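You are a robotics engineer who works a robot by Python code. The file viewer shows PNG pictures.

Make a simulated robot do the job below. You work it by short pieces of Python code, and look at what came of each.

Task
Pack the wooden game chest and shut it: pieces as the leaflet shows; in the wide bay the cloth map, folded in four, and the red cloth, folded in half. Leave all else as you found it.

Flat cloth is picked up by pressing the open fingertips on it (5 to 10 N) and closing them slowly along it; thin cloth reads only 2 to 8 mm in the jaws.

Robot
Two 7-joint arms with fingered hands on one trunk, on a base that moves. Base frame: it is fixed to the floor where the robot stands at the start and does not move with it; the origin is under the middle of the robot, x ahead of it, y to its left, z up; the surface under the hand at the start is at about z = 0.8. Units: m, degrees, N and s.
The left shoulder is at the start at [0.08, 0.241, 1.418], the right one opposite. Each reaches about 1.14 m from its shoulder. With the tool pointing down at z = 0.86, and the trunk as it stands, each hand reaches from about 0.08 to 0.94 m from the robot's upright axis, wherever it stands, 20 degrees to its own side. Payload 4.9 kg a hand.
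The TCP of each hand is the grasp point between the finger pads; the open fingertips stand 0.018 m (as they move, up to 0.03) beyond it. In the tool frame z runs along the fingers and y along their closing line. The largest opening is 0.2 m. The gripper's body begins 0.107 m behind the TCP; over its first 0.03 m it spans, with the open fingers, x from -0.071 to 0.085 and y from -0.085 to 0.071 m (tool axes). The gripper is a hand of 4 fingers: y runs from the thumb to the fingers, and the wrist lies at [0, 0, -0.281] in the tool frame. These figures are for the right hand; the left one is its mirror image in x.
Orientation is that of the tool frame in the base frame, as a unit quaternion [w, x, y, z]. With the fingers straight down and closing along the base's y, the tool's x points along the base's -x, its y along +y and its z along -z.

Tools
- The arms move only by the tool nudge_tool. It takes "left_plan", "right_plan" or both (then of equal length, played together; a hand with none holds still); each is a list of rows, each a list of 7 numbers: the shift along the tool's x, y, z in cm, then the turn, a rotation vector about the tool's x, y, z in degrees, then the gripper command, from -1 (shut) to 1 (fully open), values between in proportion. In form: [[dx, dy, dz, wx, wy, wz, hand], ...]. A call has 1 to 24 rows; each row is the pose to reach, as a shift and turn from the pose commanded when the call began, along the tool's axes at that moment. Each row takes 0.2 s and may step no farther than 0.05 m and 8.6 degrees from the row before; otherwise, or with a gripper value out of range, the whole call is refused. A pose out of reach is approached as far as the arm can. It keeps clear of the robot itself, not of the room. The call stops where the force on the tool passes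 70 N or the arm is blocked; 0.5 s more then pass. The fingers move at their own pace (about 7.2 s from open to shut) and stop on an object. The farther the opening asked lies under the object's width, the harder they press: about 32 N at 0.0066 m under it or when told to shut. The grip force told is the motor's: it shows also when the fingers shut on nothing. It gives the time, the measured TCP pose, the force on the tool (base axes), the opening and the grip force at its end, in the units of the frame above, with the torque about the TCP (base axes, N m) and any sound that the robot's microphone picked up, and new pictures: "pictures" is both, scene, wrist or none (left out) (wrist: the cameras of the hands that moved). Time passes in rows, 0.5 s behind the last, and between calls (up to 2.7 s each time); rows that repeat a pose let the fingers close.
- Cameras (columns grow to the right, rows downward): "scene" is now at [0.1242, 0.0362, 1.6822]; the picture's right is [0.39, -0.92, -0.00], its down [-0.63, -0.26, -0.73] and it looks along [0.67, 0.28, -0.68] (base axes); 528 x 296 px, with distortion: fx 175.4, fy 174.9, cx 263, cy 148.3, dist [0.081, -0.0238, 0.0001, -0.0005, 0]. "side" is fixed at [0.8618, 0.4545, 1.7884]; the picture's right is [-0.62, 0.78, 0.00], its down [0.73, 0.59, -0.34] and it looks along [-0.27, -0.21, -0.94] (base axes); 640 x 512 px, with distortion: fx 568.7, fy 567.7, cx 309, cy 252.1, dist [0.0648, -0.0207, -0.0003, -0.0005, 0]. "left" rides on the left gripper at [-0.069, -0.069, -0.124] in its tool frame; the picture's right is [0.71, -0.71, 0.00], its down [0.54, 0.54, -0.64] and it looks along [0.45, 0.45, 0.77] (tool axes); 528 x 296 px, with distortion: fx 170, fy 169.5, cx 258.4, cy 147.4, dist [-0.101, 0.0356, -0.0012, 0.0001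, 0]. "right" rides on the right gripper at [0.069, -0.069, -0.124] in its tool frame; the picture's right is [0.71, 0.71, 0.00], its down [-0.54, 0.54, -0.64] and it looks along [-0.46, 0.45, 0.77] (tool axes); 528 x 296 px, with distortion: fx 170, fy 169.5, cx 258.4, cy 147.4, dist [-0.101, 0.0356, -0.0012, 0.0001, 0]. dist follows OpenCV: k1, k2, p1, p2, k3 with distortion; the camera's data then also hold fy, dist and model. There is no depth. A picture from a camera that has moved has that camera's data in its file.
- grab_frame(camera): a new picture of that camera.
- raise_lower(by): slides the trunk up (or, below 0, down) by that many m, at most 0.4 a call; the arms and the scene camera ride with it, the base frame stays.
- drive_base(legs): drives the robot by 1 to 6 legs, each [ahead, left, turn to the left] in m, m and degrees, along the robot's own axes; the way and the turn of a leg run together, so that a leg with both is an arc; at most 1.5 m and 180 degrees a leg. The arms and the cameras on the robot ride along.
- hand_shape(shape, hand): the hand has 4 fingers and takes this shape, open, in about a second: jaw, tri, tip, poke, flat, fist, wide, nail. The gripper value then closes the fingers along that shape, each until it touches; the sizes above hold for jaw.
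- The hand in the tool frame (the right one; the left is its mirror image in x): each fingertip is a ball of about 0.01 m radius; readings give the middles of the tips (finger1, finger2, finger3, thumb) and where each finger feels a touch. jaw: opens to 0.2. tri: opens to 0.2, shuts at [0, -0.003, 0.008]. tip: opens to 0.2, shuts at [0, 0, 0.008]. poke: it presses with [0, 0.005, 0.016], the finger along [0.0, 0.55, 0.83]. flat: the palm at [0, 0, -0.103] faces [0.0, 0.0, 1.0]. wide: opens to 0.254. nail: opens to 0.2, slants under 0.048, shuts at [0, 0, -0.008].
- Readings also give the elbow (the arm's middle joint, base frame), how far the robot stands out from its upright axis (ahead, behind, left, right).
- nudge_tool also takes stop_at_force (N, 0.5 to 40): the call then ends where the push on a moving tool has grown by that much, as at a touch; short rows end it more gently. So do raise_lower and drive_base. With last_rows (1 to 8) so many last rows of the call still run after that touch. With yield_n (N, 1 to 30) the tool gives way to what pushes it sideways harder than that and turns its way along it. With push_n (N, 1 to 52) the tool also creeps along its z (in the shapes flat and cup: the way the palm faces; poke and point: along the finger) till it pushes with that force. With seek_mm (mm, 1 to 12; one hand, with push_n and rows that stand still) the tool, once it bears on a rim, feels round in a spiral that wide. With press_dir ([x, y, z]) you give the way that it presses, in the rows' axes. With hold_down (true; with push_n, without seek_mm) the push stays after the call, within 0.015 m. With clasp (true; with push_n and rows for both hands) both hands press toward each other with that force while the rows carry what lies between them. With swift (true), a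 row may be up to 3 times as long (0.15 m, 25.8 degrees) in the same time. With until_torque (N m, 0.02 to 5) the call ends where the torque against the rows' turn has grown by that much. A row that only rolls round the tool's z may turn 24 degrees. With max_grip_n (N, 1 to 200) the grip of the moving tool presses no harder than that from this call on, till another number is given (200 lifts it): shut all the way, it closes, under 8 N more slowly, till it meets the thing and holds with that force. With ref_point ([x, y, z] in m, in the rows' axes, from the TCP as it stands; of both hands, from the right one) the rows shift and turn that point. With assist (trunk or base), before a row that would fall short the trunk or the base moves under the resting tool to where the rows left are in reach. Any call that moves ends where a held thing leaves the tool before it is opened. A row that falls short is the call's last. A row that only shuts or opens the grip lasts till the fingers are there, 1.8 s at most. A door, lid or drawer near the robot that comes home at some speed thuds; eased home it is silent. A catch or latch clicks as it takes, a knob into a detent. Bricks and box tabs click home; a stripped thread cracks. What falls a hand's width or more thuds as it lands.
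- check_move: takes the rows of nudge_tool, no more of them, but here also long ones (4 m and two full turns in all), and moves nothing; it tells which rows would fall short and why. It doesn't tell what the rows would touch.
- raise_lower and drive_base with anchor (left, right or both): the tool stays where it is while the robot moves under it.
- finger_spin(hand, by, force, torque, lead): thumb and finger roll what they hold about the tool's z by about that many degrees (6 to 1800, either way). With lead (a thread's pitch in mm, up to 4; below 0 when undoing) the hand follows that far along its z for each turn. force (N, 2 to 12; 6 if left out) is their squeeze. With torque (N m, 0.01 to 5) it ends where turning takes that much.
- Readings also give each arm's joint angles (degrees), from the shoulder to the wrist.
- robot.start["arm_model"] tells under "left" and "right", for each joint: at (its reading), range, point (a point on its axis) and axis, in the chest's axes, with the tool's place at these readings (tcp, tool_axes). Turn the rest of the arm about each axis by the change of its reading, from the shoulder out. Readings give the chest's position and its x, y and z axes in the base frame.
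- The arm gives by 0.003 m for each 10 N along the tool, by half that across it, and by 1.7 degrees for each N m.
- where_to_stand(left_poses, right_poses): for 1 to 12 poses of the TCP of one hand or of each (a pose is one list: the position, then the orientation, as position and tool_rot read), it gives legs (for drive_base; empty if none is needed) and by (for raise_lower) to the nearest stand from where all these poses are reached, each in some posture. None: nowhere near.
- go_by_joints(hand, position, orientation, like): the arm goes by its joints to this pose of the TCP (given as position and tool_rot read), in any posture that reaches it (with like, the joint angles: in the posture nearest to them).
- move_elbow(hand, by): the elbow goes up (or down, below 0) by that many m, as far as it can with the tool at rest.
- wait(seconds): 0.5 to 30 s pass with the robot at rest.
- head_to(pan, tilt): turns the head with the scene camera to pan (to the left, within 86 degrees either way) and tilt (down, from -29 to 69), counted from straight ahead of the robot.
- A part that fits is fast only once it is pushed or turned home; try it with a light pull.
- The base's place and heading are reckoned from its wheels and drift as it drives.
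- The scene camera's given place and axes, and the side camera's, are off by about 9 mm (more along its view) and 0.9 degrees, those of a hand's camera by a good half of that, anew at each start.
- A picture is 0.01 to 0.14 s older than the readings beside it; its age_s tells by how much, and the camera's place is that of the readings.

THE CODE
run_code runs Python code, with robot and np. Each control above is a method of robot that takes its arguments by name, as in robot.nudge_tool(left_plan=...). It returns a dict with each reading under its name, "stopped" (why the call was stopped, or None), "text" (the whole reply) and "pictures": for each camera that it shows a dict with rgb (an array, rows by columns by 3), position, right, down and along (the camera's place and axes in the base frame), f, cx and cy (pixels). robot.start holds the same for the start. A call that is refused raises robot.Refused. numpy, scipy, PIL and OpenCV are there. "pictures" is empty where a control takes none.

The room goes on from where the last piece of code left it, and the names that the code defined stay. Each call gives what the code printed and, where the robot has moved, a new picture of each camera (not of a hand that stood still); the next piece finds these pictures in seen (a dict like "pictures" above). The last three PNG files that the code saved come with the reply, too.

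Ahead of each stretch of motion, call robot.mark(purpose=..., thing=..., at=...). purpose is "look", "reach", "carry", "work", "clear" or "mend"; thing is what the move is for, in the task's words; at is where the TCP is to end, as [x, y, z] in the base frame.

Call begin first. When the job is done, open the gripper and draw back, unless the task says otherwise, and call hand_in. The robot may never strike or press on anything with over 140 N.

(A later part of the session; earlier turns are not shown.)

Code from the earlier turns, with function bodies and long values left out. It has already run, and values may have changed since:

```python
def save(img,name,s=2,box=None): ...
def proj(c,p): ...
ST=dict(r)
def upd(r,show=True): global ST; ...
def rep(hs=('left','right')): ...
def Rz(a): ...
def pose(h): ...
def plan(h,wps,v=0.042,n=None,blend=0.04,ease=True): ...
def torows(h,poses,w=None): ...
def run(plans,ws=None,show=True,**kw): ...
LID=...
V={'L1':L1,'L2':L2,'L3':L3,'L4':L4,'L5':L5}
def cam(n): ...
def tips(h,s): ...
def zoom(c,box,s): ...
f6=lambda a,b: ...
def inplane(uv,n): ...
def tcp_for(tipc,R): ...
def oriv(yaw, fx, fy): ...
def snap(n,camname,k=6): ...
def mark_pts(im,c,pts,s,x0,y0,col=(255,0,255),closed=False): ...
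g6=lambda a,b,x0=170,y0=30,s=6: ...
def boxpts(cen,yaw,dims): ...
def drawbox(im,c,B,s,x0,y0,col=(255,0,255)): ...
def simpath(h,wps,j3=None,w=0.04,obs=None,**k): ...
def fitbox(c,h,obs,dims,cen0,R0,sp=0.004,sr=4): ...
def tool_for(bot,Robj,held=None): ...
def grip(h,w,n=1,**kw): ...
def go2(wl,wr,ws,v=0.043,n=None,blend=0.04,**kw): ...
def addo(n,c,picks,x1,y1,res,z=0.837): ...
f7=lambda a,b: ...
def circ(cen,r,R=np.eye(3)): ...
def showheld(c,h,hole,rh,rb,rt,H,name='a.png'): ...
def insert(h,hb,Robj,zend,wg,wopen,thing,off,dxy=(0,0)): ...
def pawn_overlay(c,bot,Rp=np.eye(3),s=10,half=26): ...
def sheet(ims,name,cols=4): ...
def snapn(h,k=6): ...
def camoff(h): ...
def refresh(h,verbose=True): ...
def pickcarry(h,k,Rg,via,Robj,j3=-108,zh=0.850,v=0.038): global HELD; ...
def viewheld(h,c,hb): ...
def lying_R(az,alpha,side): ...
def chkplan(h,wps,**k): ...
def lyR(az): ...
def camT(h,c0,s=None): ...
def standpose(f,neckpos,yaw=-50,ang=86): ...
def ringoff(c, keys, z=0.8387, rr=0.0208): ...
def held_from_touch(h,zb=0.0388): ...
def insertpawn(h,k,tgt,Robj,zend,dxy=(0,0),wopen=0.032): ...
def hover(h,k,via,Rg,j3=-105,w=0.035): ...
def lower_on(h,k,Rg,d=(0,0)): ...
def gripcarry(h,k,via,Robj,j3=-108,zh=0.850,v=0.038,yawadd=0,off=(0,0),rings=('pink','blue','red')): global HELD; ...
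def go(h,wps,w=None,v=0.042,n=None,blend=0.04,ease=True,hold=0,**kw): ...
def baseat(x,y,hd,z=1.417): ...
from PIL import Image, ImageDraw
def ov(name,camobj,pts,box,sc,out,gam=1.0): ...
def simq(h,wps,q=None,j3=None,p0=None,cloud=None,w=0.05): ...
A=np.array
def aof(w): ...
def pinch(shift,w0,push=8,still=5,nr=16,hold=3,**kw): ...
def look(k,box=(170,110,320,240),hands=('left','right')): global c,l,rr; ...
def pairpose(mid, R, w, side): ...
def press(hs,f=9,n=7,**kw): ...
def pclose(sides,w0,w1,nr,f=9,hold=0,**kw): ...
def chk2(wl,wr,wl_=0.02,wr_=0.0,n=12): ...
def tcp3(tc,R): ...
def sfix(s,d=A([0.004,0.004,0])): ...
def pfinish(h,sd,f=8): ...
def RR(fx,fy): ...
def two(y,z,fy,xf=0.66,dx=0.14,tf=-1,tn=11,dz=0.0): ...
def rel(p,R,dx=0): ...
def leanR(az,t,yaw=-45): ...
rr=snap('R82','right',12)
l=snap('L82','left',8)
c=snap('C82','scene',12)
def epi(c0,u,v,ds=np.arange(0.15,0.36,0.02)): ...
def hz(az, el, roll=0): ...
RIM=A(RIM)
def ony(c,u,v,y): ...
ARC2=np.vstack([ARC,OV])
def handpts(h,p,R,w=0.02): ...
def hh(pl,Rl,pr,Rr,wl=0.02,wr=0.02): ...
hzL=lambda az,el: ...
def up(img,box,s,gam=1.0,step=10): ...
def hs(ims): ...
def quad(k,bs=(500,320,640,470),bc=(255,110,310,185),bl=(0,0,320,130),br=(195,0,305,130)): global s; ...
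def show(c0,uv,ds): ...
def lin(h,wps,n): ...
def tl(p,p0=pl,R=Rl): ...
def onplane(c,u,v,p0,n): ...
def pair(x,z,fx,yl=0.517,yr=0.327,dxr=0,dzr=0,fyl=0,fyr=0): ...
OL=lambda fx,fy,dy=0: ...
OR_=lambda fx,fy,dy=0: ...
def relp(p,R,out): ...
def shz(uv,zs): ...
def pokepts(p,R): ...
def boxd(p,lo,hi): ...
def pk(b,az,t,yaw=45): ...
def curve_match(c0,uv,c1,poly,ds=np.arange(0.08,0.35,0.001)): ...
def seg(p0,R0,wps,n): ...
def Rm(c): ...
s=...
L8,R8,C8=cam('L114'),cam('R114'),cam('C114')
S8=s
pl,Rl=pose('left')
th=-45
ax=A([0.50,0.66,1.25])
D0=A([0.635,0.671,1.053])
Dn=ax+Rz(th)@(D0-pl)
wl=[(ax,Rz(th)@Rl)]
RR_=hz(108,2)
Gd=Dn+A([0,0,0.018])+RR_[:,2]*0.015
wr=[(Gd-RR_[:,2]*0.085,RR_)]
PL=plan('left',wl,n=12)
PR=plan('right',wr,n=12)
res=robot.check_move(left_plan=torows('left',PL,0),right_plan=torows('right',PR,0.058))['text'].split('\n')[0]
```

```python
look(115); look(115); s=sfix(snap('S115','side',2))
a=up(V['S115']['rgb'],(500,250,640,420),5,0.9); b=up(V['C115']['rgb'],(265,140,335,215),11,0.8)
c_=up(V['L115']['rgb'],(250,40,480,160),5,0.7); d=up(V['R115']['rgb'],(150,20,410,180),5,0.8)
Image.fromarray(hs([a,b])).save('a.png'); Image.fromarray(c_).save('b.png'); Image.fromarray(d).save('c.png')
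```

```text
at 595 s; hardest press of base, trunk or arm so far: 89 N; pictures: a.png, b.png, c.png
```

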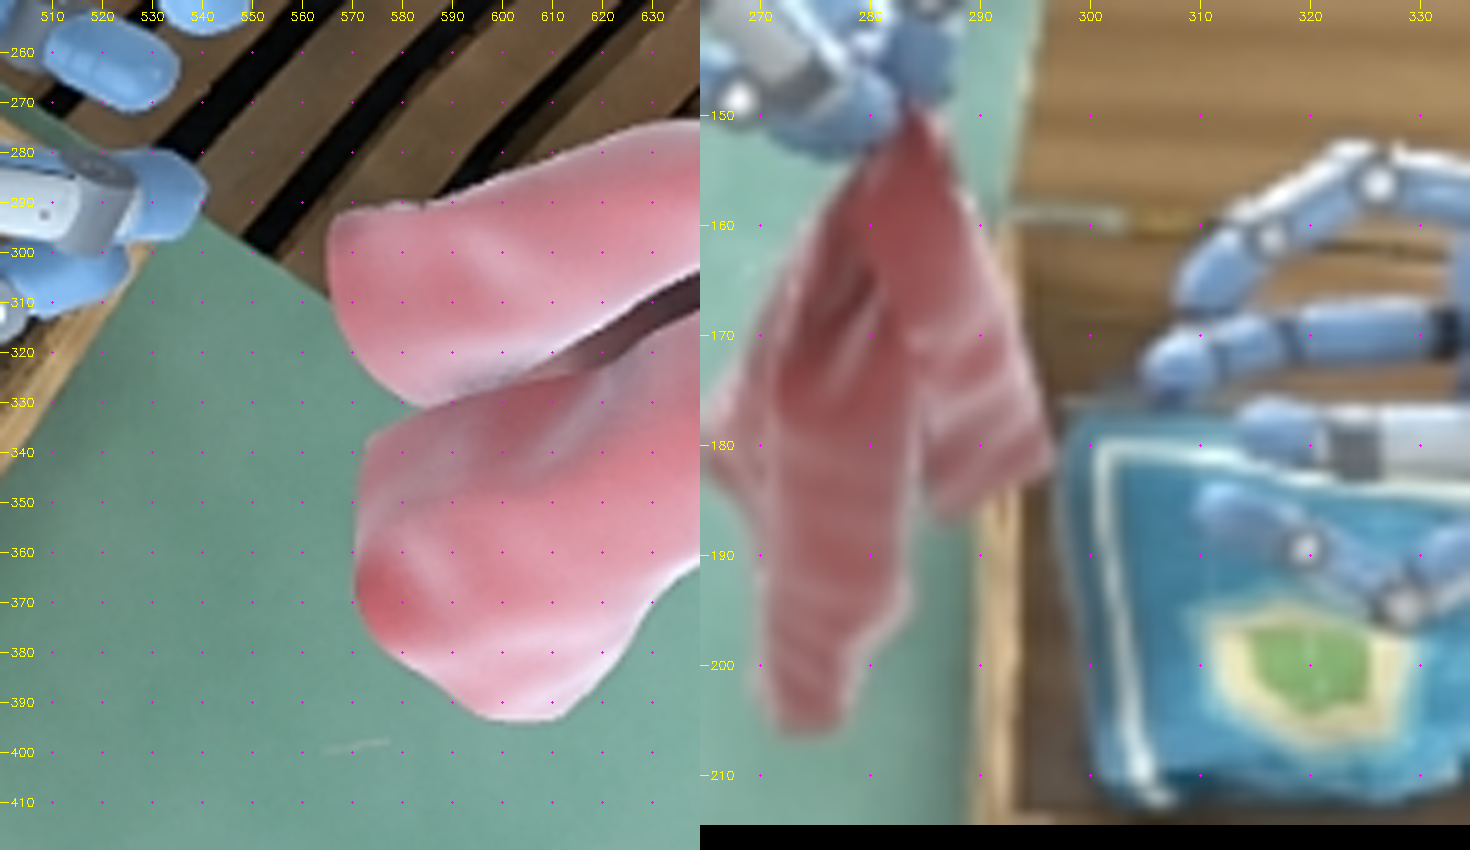

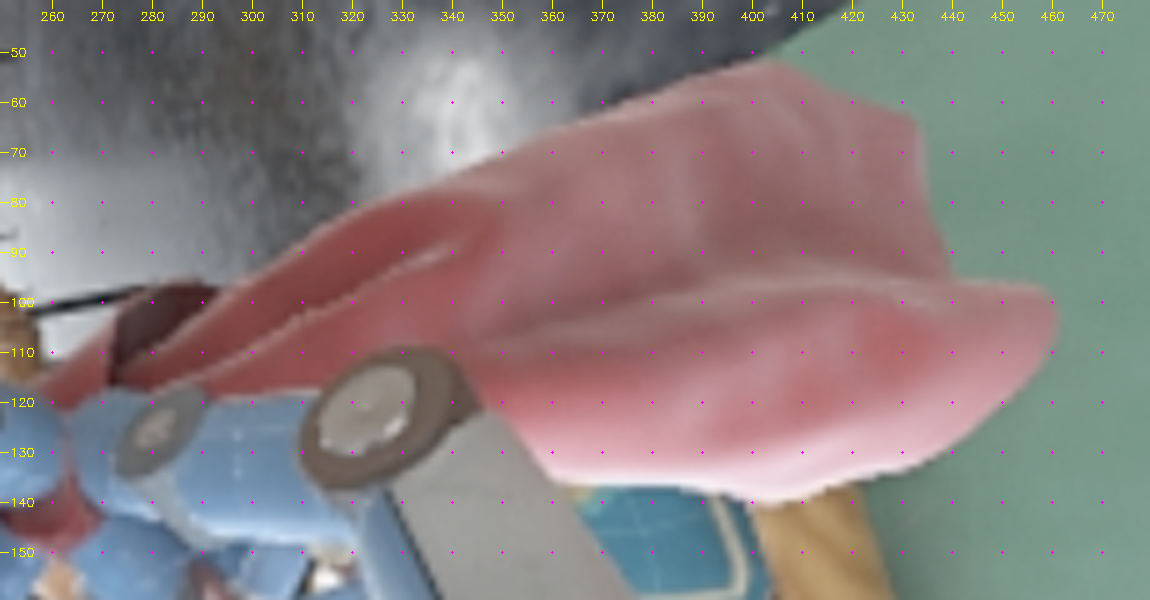

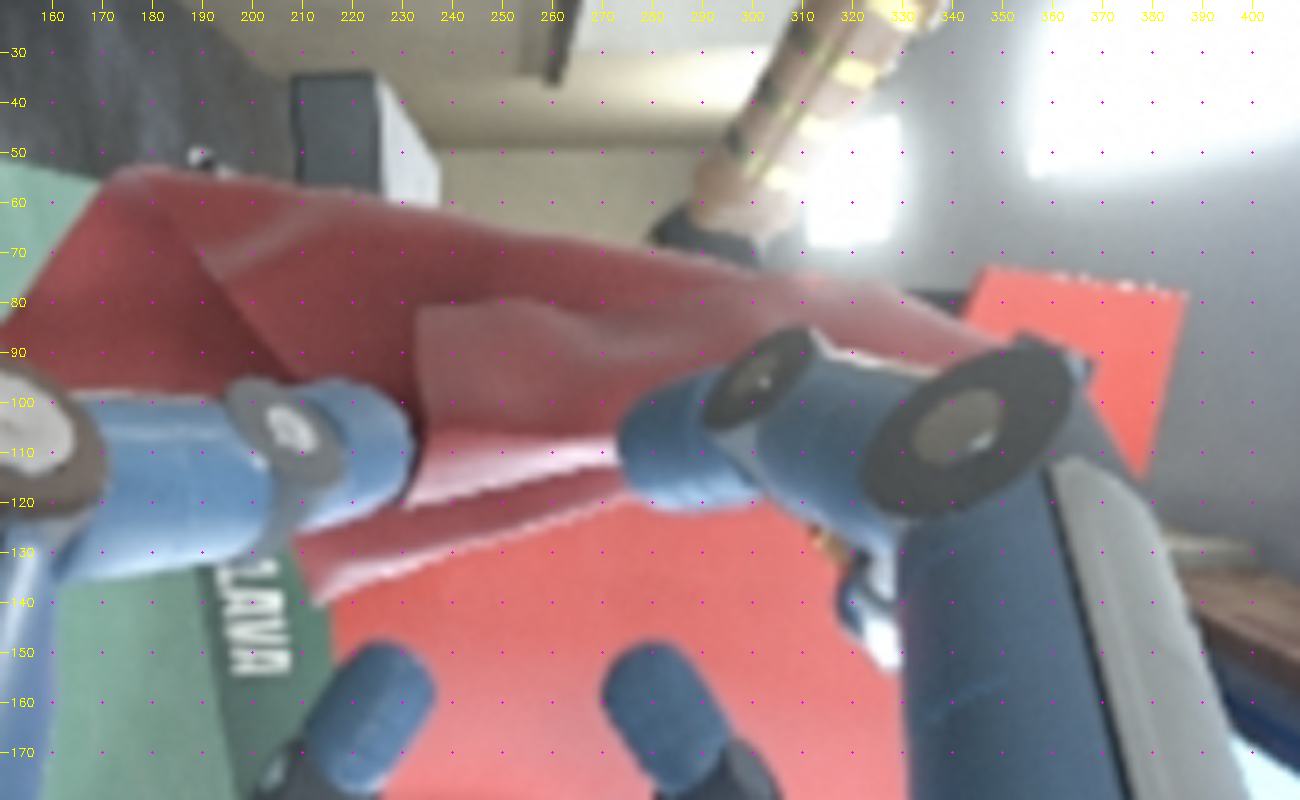

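```python
L8,R8,C8=cam('L115'),cam('R115'),cam('C115'); S8=s
print(R8['position'])
So=[(566,293),(565,303),(567,314),(573,324),(583,331),(600,325),(620,314),(640,304)]
for uv in [(233,81),(233.5,92),(235,105),(233,114),(230,121),(245,117),(260,114),(272,112)]:
    m=curve_match(R8,uv,S8,So); print(uv,m,'C',np.ravel(proj(C8,m[0])).round(0))
show(R8,(230,121),np.arange(0.20,0.30,0.01))
show(R8,(233,81),np.arange(0.18,0.27,0.01))
show(R8,(213,141),np.arange(0.26,0.36,0.02))
```

```text
[0.46511244 0.37193738 1.08947377]
(233, 81) (array([0.464, 0.648, 1.061]), 0.3, array([623., 313.])) C [278. 186.]
(233.5, 92) (array([0.48 , 0.641, 1.062]), 0.2, array([612., 318.])) C [280. 182.]
(235, 105) (array([0.492, 0.578, 1.069]), 0.2, array([566., 294.])) C [296. 181.]
(233, 114) (array([0.504, 0.587, 1.065]), 0.2, array([566., 306.])) C [294. 178.]
(230, 121) (array([0.517, 0.607, 1.058]), 1.3, array([572., 325.])) C [289. 176.]
(245, 117) (array([0.507, 0.581, 1.08 ]), 0.1, array([565., 302.])) C [296. 176.]
(260, 114) (array([0.512, 0.625, 1.101]), 0.4, array([604., 323.])) C [285. 171.]
(272, 112) (array([0.509, 0.626, 1.119]), 0.3, array([613., 318.])) C [285. 169.]
(230, 121)
   [0.508 0.566 1.064] C [299. 178.] S [549. 299.] R [230. 121.] L [333. 126.]
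   [0.51  0.575 1.062] C [297. 178.] S [554. 305.] R [230. 121.] L [338. 126.]
   [0.512 0.585 1.061] C [294. 177.] S [560. 311.] R [230. 121.] L [343. 126.]
   [0.515 0.595 1.06 ] C [292. 177.] S [565. 317.] R [230. 121.] L [348. 125.]
   [0.517 0.604 1.058] C [289. 176.] S [570. 323.] R [230. 121.] L [353. 125.]
   [0.519 0.614 1.057] C [287. 175.] S [576. 329.] R [230. 121.] L [359. 125.]
   [0.521 0.624 1.056] C [285. 175.] S [581. 335.] R [230. 121.] L [365. 125.]
   [0.523 0.633 1.055] C [282. 174.] S [587. 342.] R [230. 121.] L [371. 124.]
   [0.525 0.643 1.053] C [280. 174.] S [593. 348.] R [230. 121.] L [378. 124.]
   [0.527 0.653 1.052] C [278. 173.] S [598. 354.] R [230. 121.] L [385. 124.]
(233, 81)
   [0.464 0.551 1.071] C [304. 188.] S [558. 266.] R [233.  81.] L [319. 107.]
   [0.464 0.561 1.07 ] C [301. 188.] S [565. 270.] R [233.  81.] L [322. 105.]
   [0.464 0.571 1.069] C [298. 188.] S [571. 275.] R [233.  81.] L [326. 104.]
   [0.464 0.581 1.068] C [295. 187.] S [578. 280.] R [233.  81.] L [331. 102.]
   [0.464 0.591 1.067] C [293. 187.] S [584. 285.] R [233.  81.] L [335. 100.]
   [0.464 0.601 1.066] C [290. 187.] S [591. 289.] R [233.  81.] L [340.  97.]
   [0.464 0.611 1.065] C [287. 187.] S [598. 294.] R [233.  81.] L [344.  95.]
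   [0.464 0.621 1.064] C [285. 187.] S [604. 299.] R [233.  81.] L [350.  93.]
   [0.464 0.631 1.063] C [282. 186.] S [611. 304.] R [233.  81.] L [355.  90.]
   [0.464 0.641 1.062] C [280. 186.] S [618. 309.] R [233.  81.] L [361.  87.]
(213, 141)
   [0.548 0.611 1.03 ] C [287. 173.] S [554. 349.] R [213. 141.] L [372. 138.]
   [0.554 0.63  1.026] C [283. 172.] S [563. 362.] R [213. 141.] L [385. 139.]
   [0.561 0.648 1.021] C [279. 170.] S [571. 376.] R [213. 141.] L [400. 140.]
   [0.567 0.666 1.016] C [275. 169.] S [580. 389.] R [213. 141.] L [416. 142.]
   [0.573 0.685 1.012] C [271. 168.] S [589. 403.] R [213. 141.] L [435. 144.]
at 595 s; hardest press of base, trunk or arm so far: 89 N; pictures: none, as the robot has not moved
```

```python
look(116,box=(180,60,360,240))
S8=sfix(snap('S116','side',2)); L8,R8,C8=l,rr,c
save(V['S116']['rgb'],'c.png',2)
rep()
```

```text
t 592.3 stopped: None base [0.0233, 0.6558, 0.2] chest [0.0272, 0.6531, 1.4162]
left [0.4997, 0.6591, 1.2495] [0.384, 0.844, 0.012, -0.374] F [4.1, -2.7, -0.8] w 0.0214 g 25.0 q [44.8, 67.6, -77.2, 108.4, 133.0, -85.2, -22.3] elb [0.426, 1.16, 1.255]
right [0.5137, 0.5158, 1.088] [-0.377, 0.161, 0.674, 0.614] F [1.6, -3.1, 2.6] w 0.0576 g 0.0 q [78.7, 43.1, -95.4, 99.3, 134.9, -86.4, -42.3] elb [0.201, 0.124, 1.087]
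at 595 s; hardest press of base, trunk or arm so far: 89 N; pictures: a.png, b.png, c.png
```

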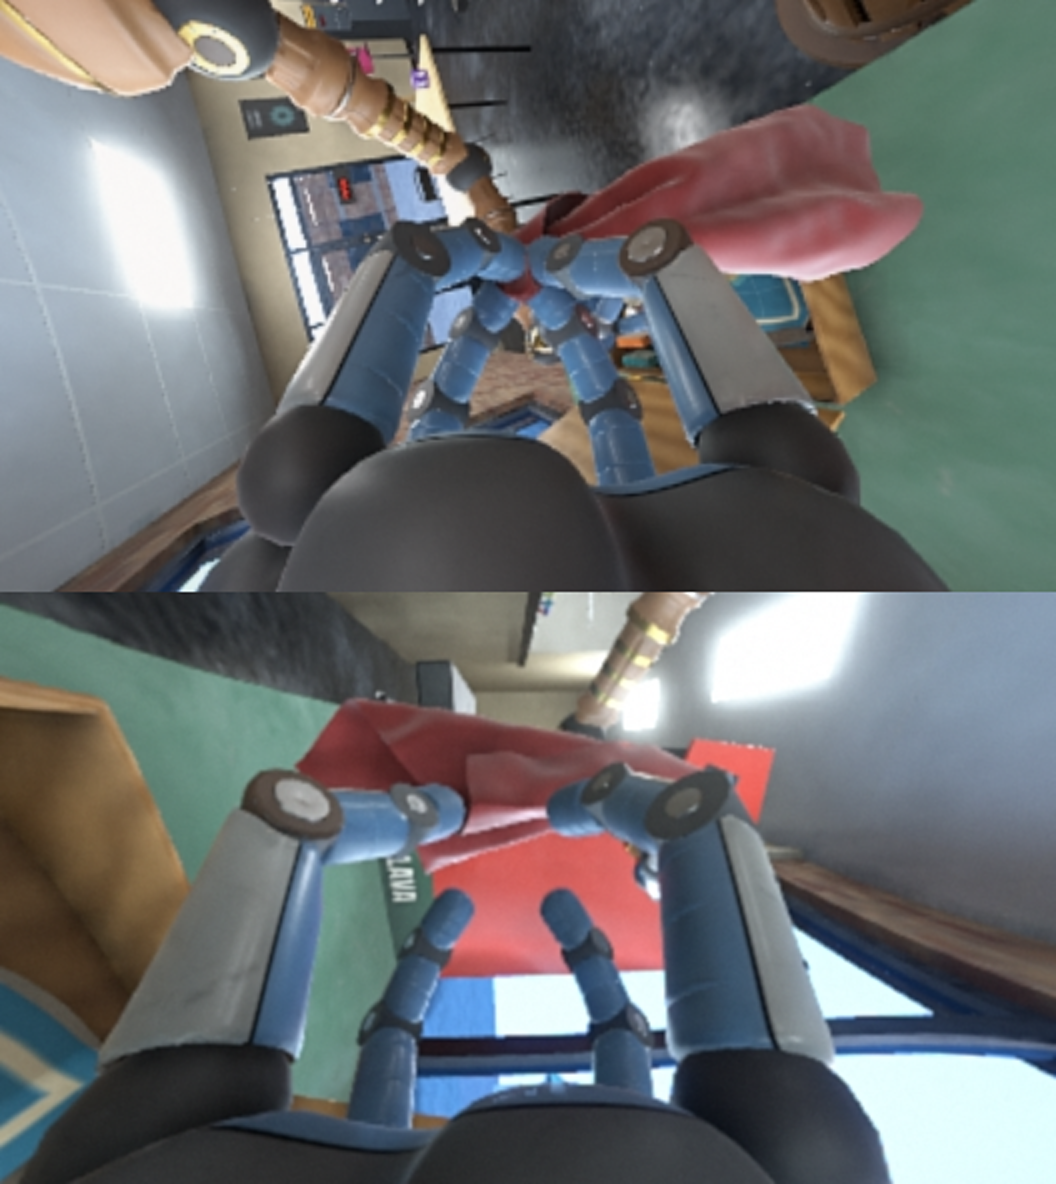

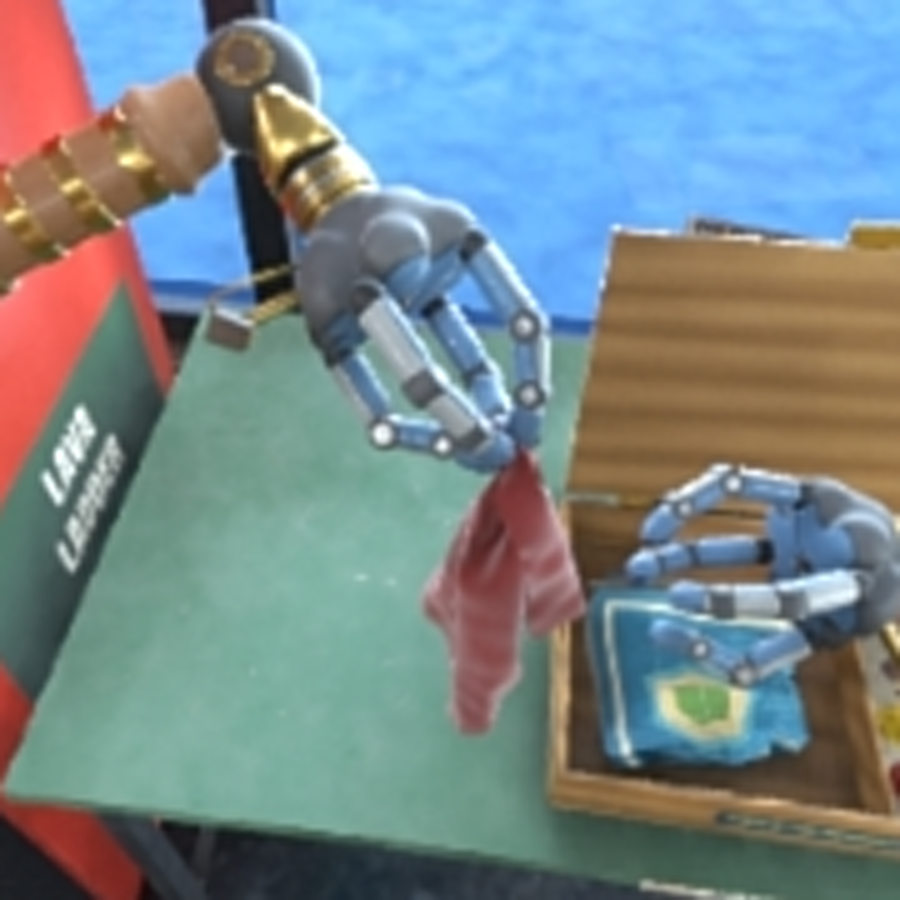

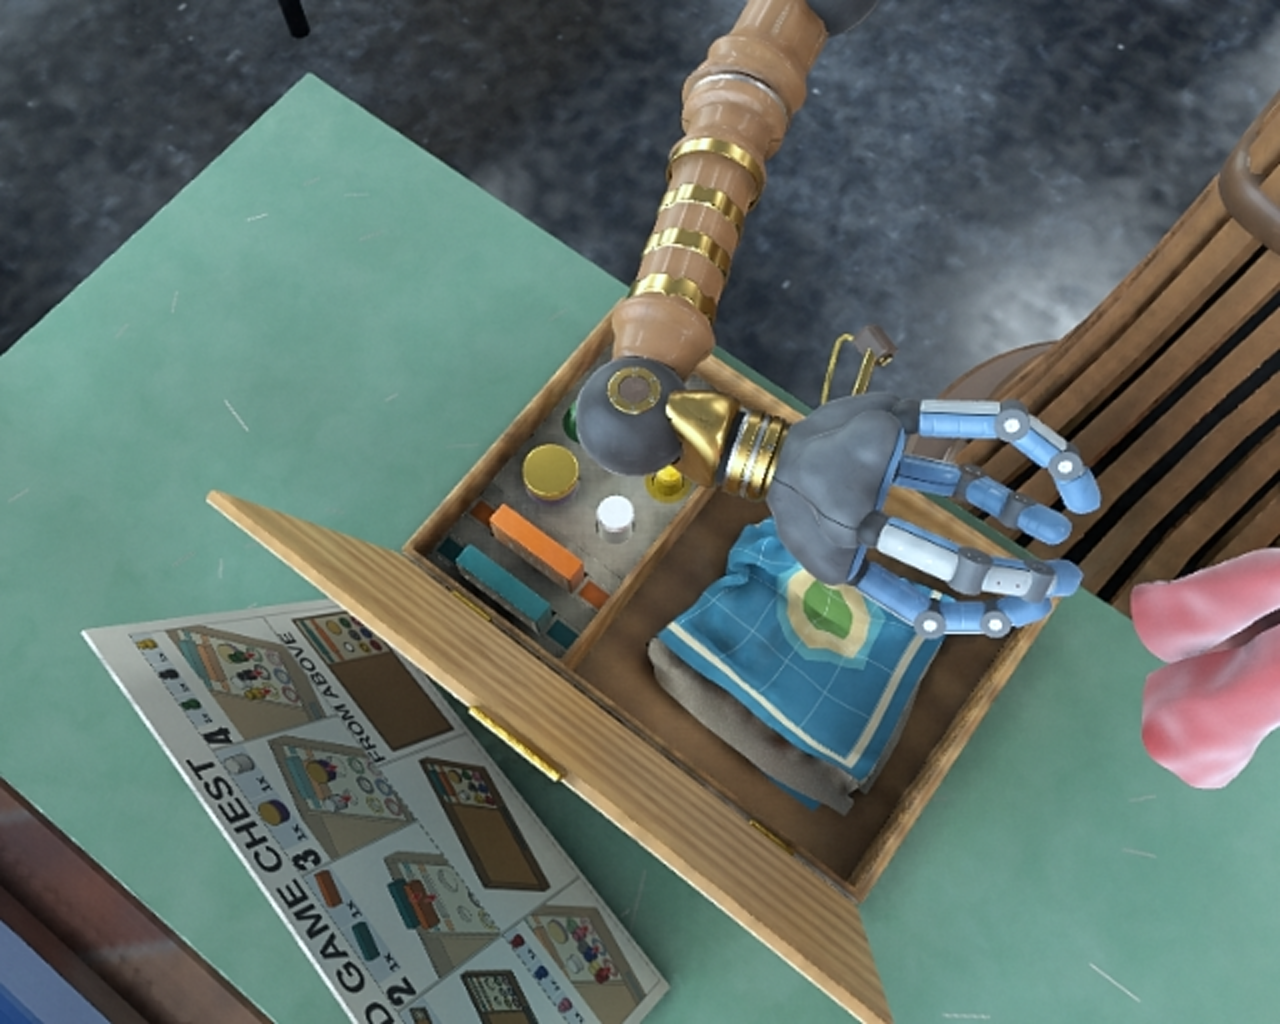

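```python
pT=A([0.496,0.592,1.088])
robot.mark(purpose='reach',thing='red cloth',at=pT.tolist())
r=go('right',[(pT,hz(108,2))],0.072,n=6)
look(117,box=(200,100,340,220))
S8=sfix(snap('S117','side',2)); L8,R8,C8=l,rr,c
Image.fromarray(hs([up(V['R117']['rgb'],(170,40,370,190),4),up(V['S117']['rgb'],(480,220,640,400),4)])).save('c.png')
print(tips('right',ST).round(3))
```

```text
t 596.5 stopped: None base [0.0233, 0.6558, 0.2] chest [0.0273, 0.6535, 1.4158]
right [0.4962, 0.5923, 1.088] [-0.377, 0.16, 0.677, 0.611] F [0.7, -3.4, 3.5] w 0.0724 g 0.0 q [76.5, 40.7, -99.0, 104.9, 131.0, -78.3, -39.9] elb [0.208, 0.143, 1.073]
[[0.464 0.589 1.121]
 [0.525 0.61  1.121]
 [0.524 0.611 1.057]
 [0.463 0.591 1.056]]
at 597 s; hardest press of base, trunk or arm so far: 89 N; pictures: scene, right, side, b.png, t.png, c.png
```

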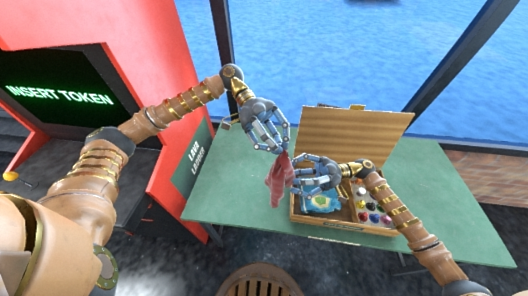

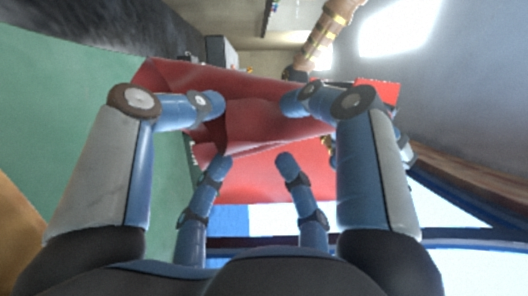

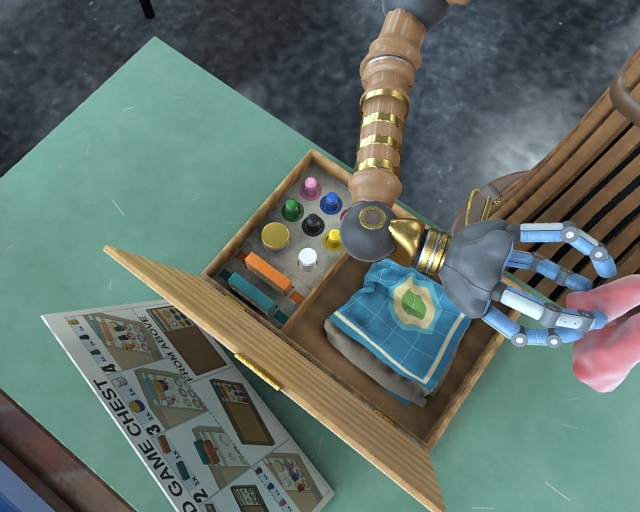

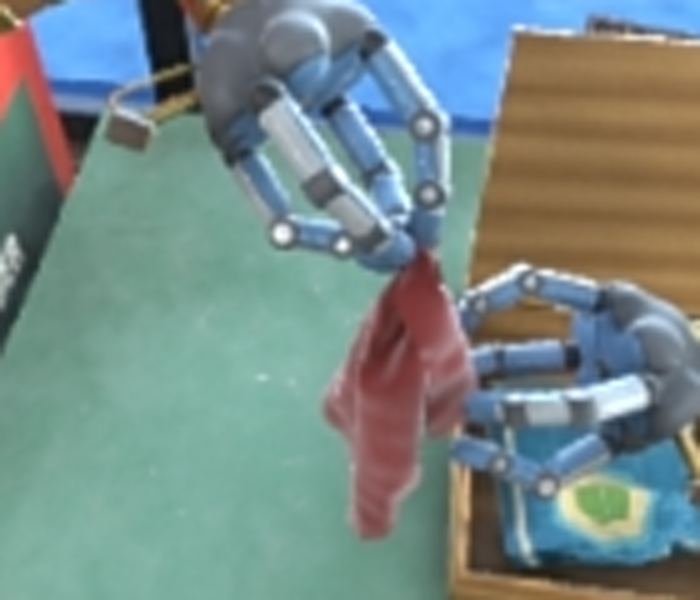

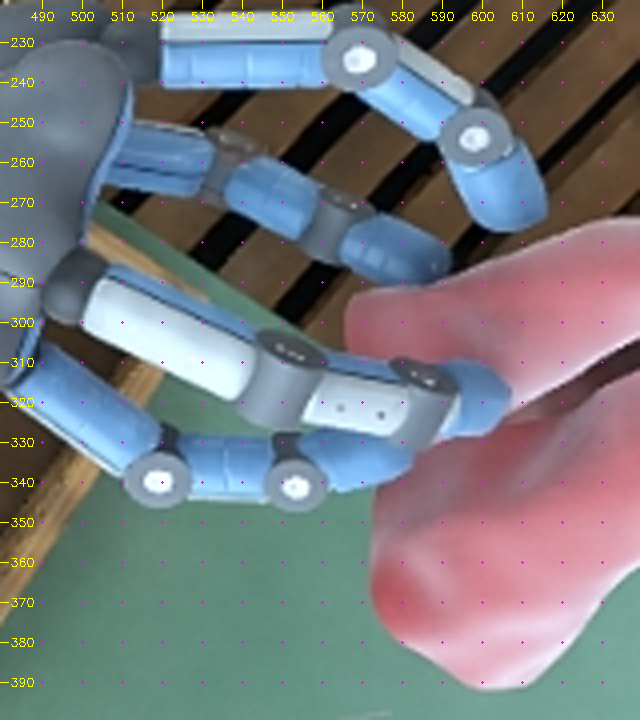

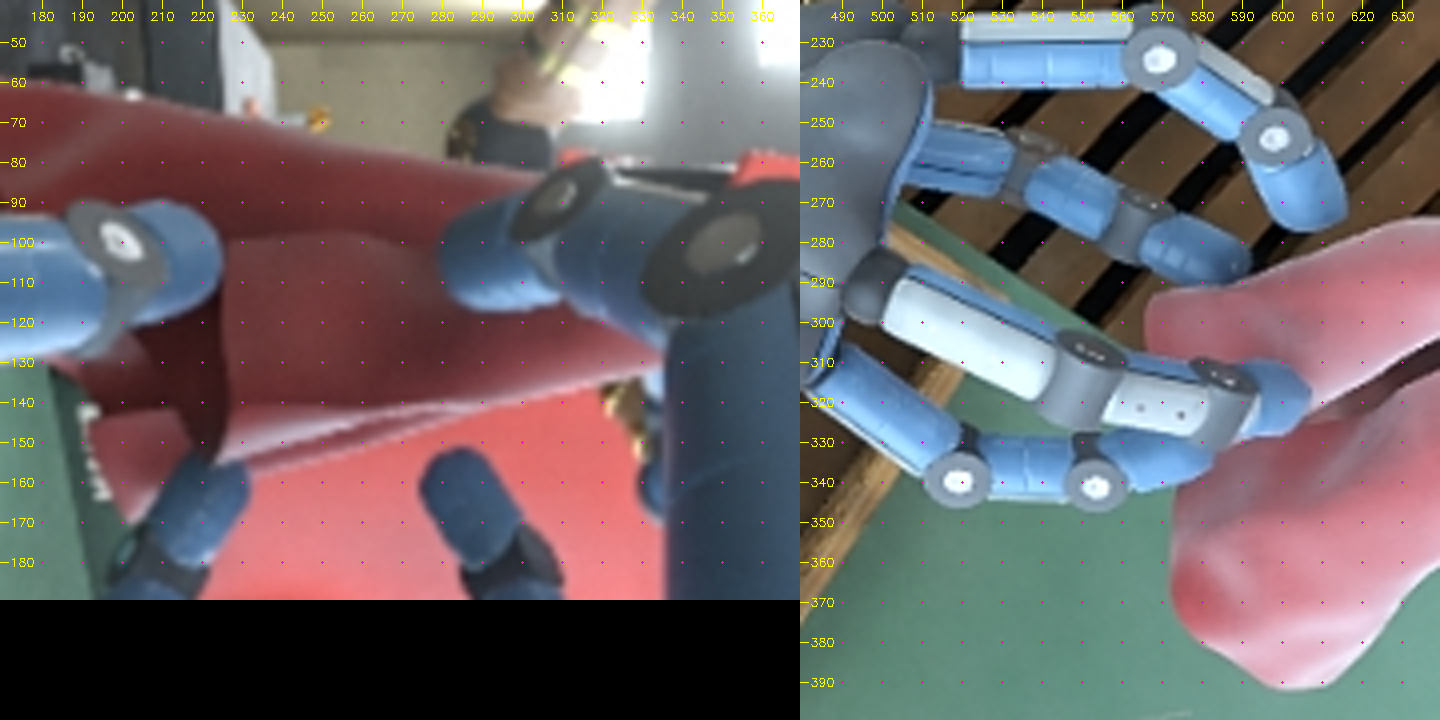

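```python
R16=cam('R116'); R17=cam('R117')
Image.fromarray(hs([up(V['R116']['rgb'],(190,50,320,160),6,0.7),up(V['R117']['rgb'],(190,70,320,180),6,0.6)])).save('c.png')
for p in [(0.464,0.615,1.065),(0.492,0.578,1.069),(0.504,0.587,1.065),(0.517,0.607,1.058),(0.512,0.62,1.10)]:
    print(p,np.ravel(proj(R16,A(p))).round(0),np.ravel(proj(R17,A(p))).round(0),np.ravel(proj(S8,A(p))).round(0))
```

```text
(0.464, 0.615, 1.065) [233.  81.] [227. 100.] [601. 296.]
(0.492, 0.578, 1.069) [235. 105.] [227. 140.] [565. 294.]
(0.504, 0.587, 1.065) [233. 114.] [225. 150.] [566. 306.]
(0.517, 0.607, 1.058) [230. 121.] [222. 154.] [572. 325.]
(0.512, 0.62, 1.1) [260. 115.] [263. 145.] [599. 320.]
at 597 s; hardest press of base, trunk or arm so far: 89 N; pictures: t.png, c.png
```

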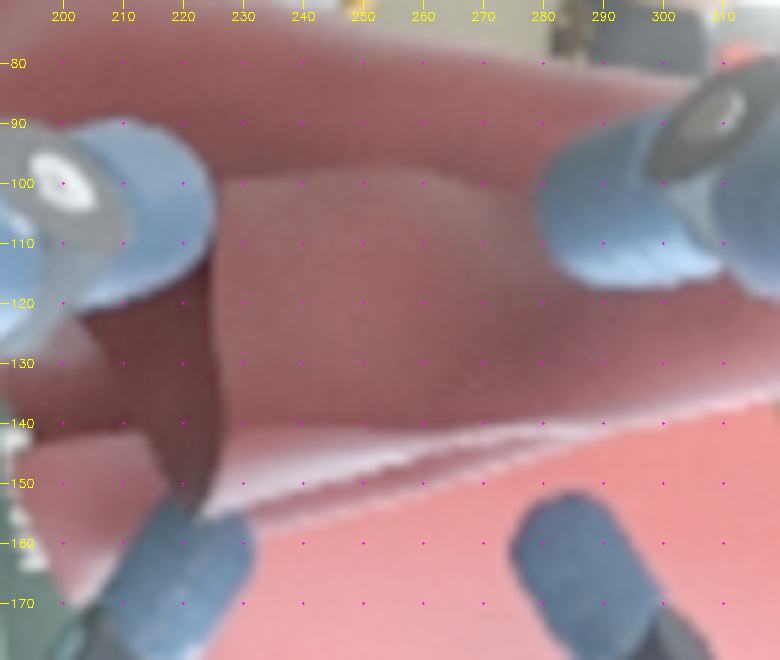

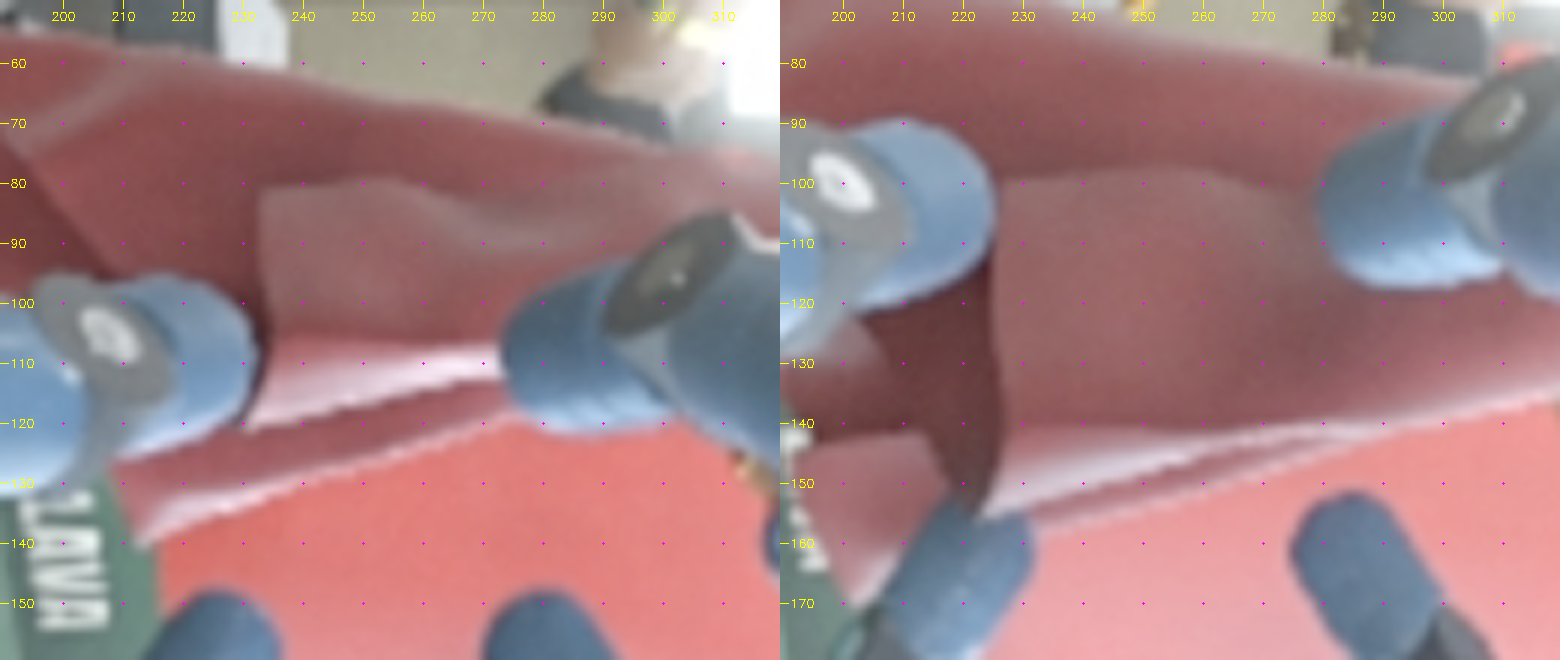

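```python
pT=A([0.497,0.590,1.088])
robot.mark(purpose='reach',thing='red cloth',at=pT.tolist())
ps=lin('right',[(pT,hz(108,2))],4); ps+= [ps[-1]]*8
r=run({'right':ps},{'right':0.0})
look(118,box=(200,100,340,220))
S8=sfix(snap('S118','side',2)); L8,R8,C8=l,rr,c
Image.fromarray(hs([up(V['R118']['rgb'],(170,40,370,190),4,0.7),up(V['S118']['rgb'],(480,220,640,400),4)])).save('c.png')
print(tips('right',ST).round(3))
```

```text
t 599.5 stopped: None base [0.0233, 0.6558, 0.2] chest [0.0273, 0.6534, 1.4158]
right [0.4969, 0.5902, 1.088] [-0.375, 0.164, 0.676, 0.613] F [0.9, -2.4, 3.4] w 0.0 g 4.2 q [77.2, 40.6, -99.1, 105.1, 130.9, -78.1, -39.8] elb [0.205, 0.143, 1.072]
[[0.485 0.598 1.097]
 [0.503 0.605 1.097]
 [0.505 0.605 1.079]
 [0.486 0.599 1.08 ]]
at 601 s; hardest press of base, trunk or arm so far: 89 N; pictures: scene, right, side, b.png, t.png, c.png
```

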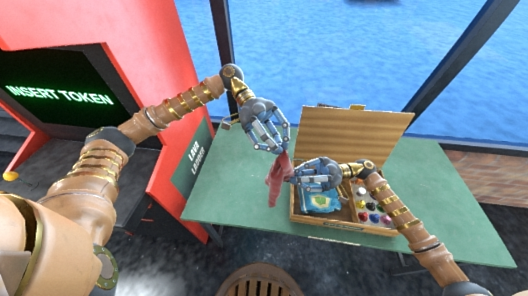

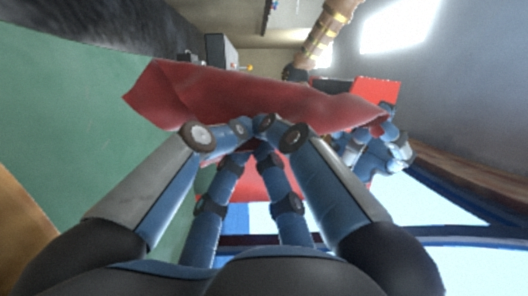

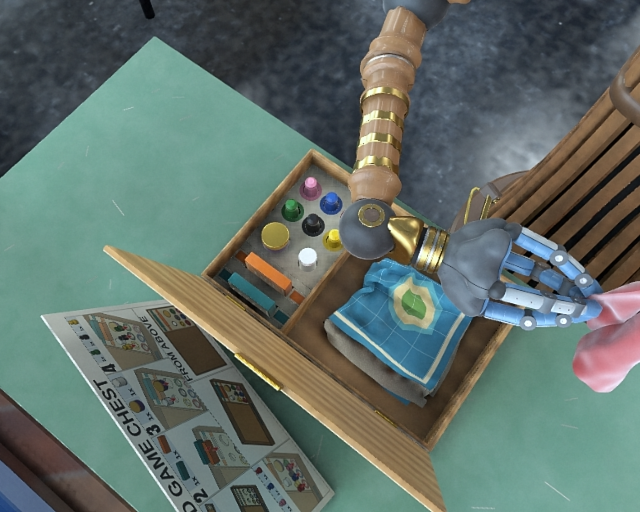

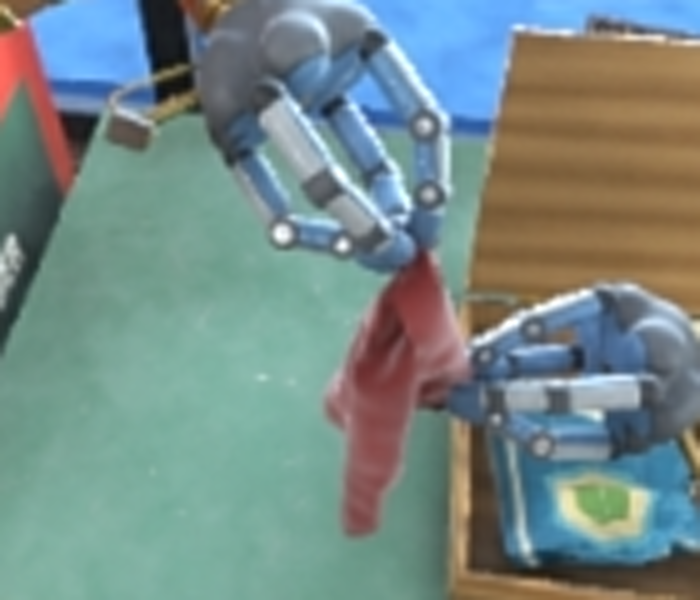

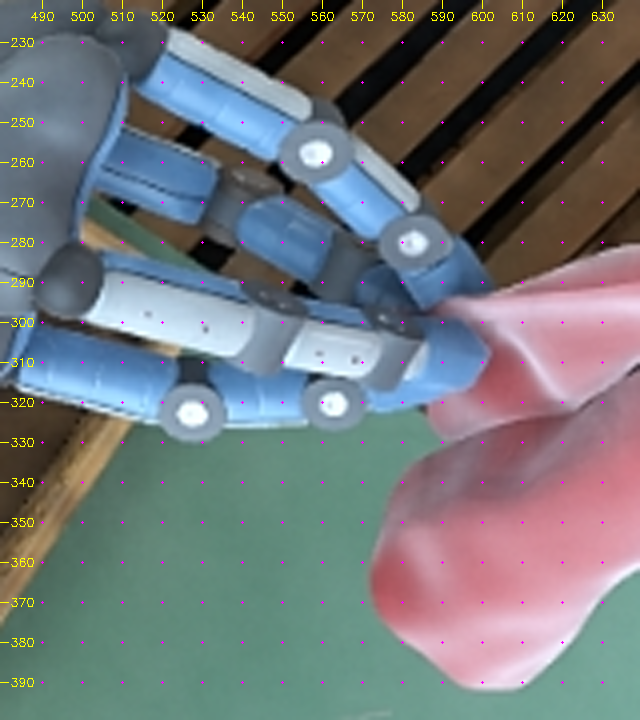

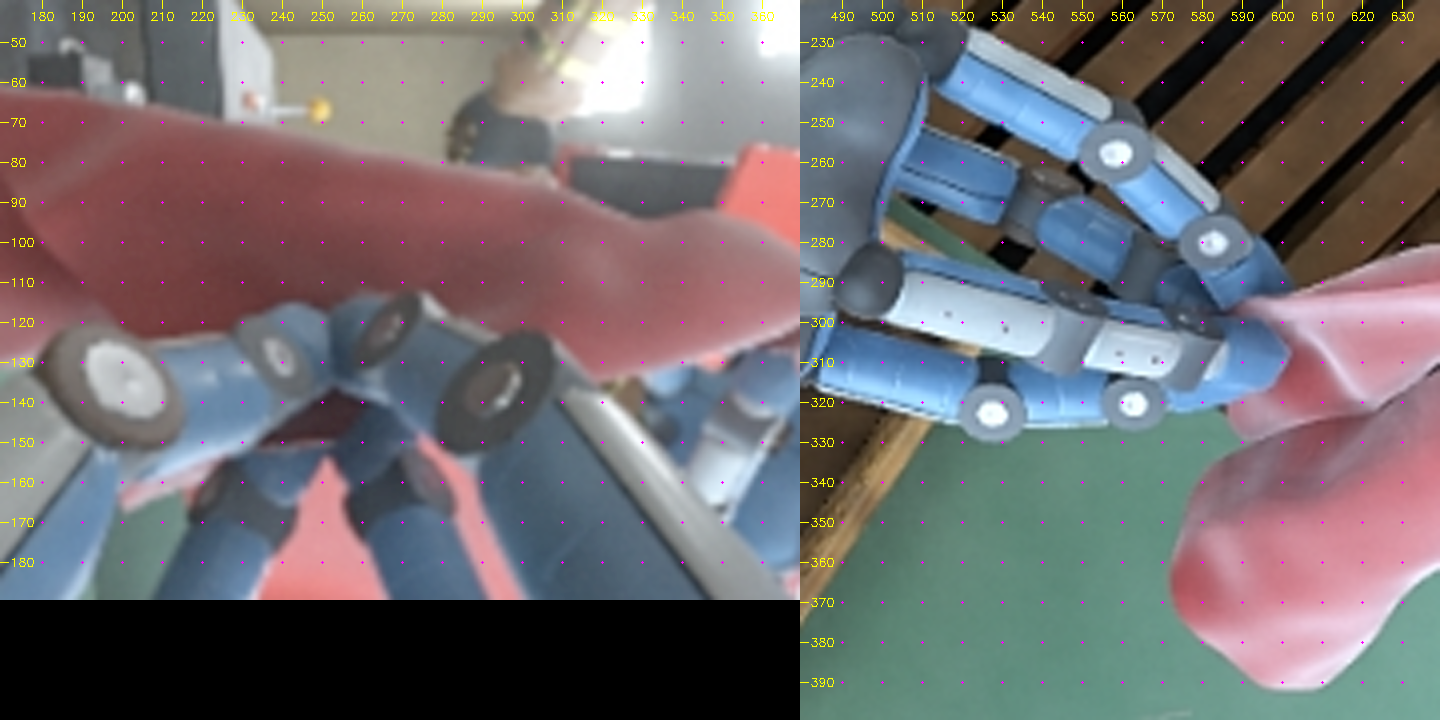

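```python
r=robot.wait(seconds=0.5); upd(r,False); rep(); print(r['text'])
look(119,box=(200,100,340,220))
S8=sfix(snap('S119','side',3)); L8,R8,C8=l,rr,c
Image.fromarray(hs([up(V['R119']['rgb'],(200,90,310,190),7,0.6),up(V['S119']['rgb'],(550,260,640,360),7)])).save('c.png')
```

```text
t 601.2 stopped: None base [0.0233, 0.6558, 0.2] chest [0.0273, 0.6534, 1.4158]
left [0.4999, 0.6595, 1.2494] [0.384, 0.844, 0.013, -0.373] F [4.1, -2.9, -1.2] w 0.0214 g 25.1 q [44.8, 67.7, -77.2, 108.4, 133.1, -85.2, -22.2] elb [0.426, 1.16, 1.254]
right [0.4969, 0.5902, 1.088] [-0.375, 0.165, 0.675, 0.613] F [1.0, -2.4, 3.4] w 0.0 g 25.3 q [77.2, 40.6, -99.2, 105.1, 130.9, -78.1, -39.8] elb [0.205, 0.143, 1.072]
clock: 601.2
left_position: [0.4999, 0.6595, 1.2494]
left_tool_rot: [0.384, 0.844, 0.013, -0.373]
left_contact_force: [4.1, -2.9, -1.2]
left_mean force: [4.13, -2.83, -1.11]
left_moment: [-0.1, 0.33, -1.05]
left_width: 0.0214
left_grip_force: 25.1
left_shape: jaw
left_fingertips: [[-0.0125, -0.0011, 0.0044], [-0.0002, 0.013, 0.0043], [0.0103, -0.0021, 0.0038], [0.0004, -0.0116, 0.0042]]
left_joint angles: [44.8, 67.7, -77.2, 108.4, 133.1, -85.2, -22.2]
left_elbow: [0.426, 1.16, 1.254]
right_position: [0.4969, 0.5902, 1.088]
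right_tool_rot: [-0.375, 0.165, 0.675, 0.613]
right_contact_force: [1.0, -2.4, 3.4]
right_mean force: [0.94, -2.4, 3.43]
right_moment: [-0.7, -0.14, -0.02]
right_width: 0.0
right_grip_force: 25.3
right_shape: jaw
right_fingertips: [[0.0097, -0.0017, 0.0116], [-0.0039, 0.0109, 0.0124], [-0.0126, 0.0016, 0.0095], [0.001, -0.0096, 0.0094]]
right_joint angles: [77.2, 40.6, -99.2, 105.1, 130.9, -78.1, -39.8]
right_elbow: [0.205, 0.143, 1.072]
trunk travel left (down, up): [-0.433, 0.407]
robot x, y, heading: [0.0233, 0.6558, 0.2]
stands out: [0.72, 0.3, 0.6, 0.6]
chest position: [0.0273, 0.6534, 1.4158]
chest axes: [[1.0, -0.0006, -0.004], [0.0006, 1.0, 0.0003], [0.004, -0.0003, 1.0]]
head pan, tilt: [8.1, 50.0]
hardest press of base, trunk or arm so far: 89 N
stops so far: 1
at 601 s; hardest press of base, trunk or arm so far: 89 N; pictures: scene, side, b.png, t.png, c.png
```

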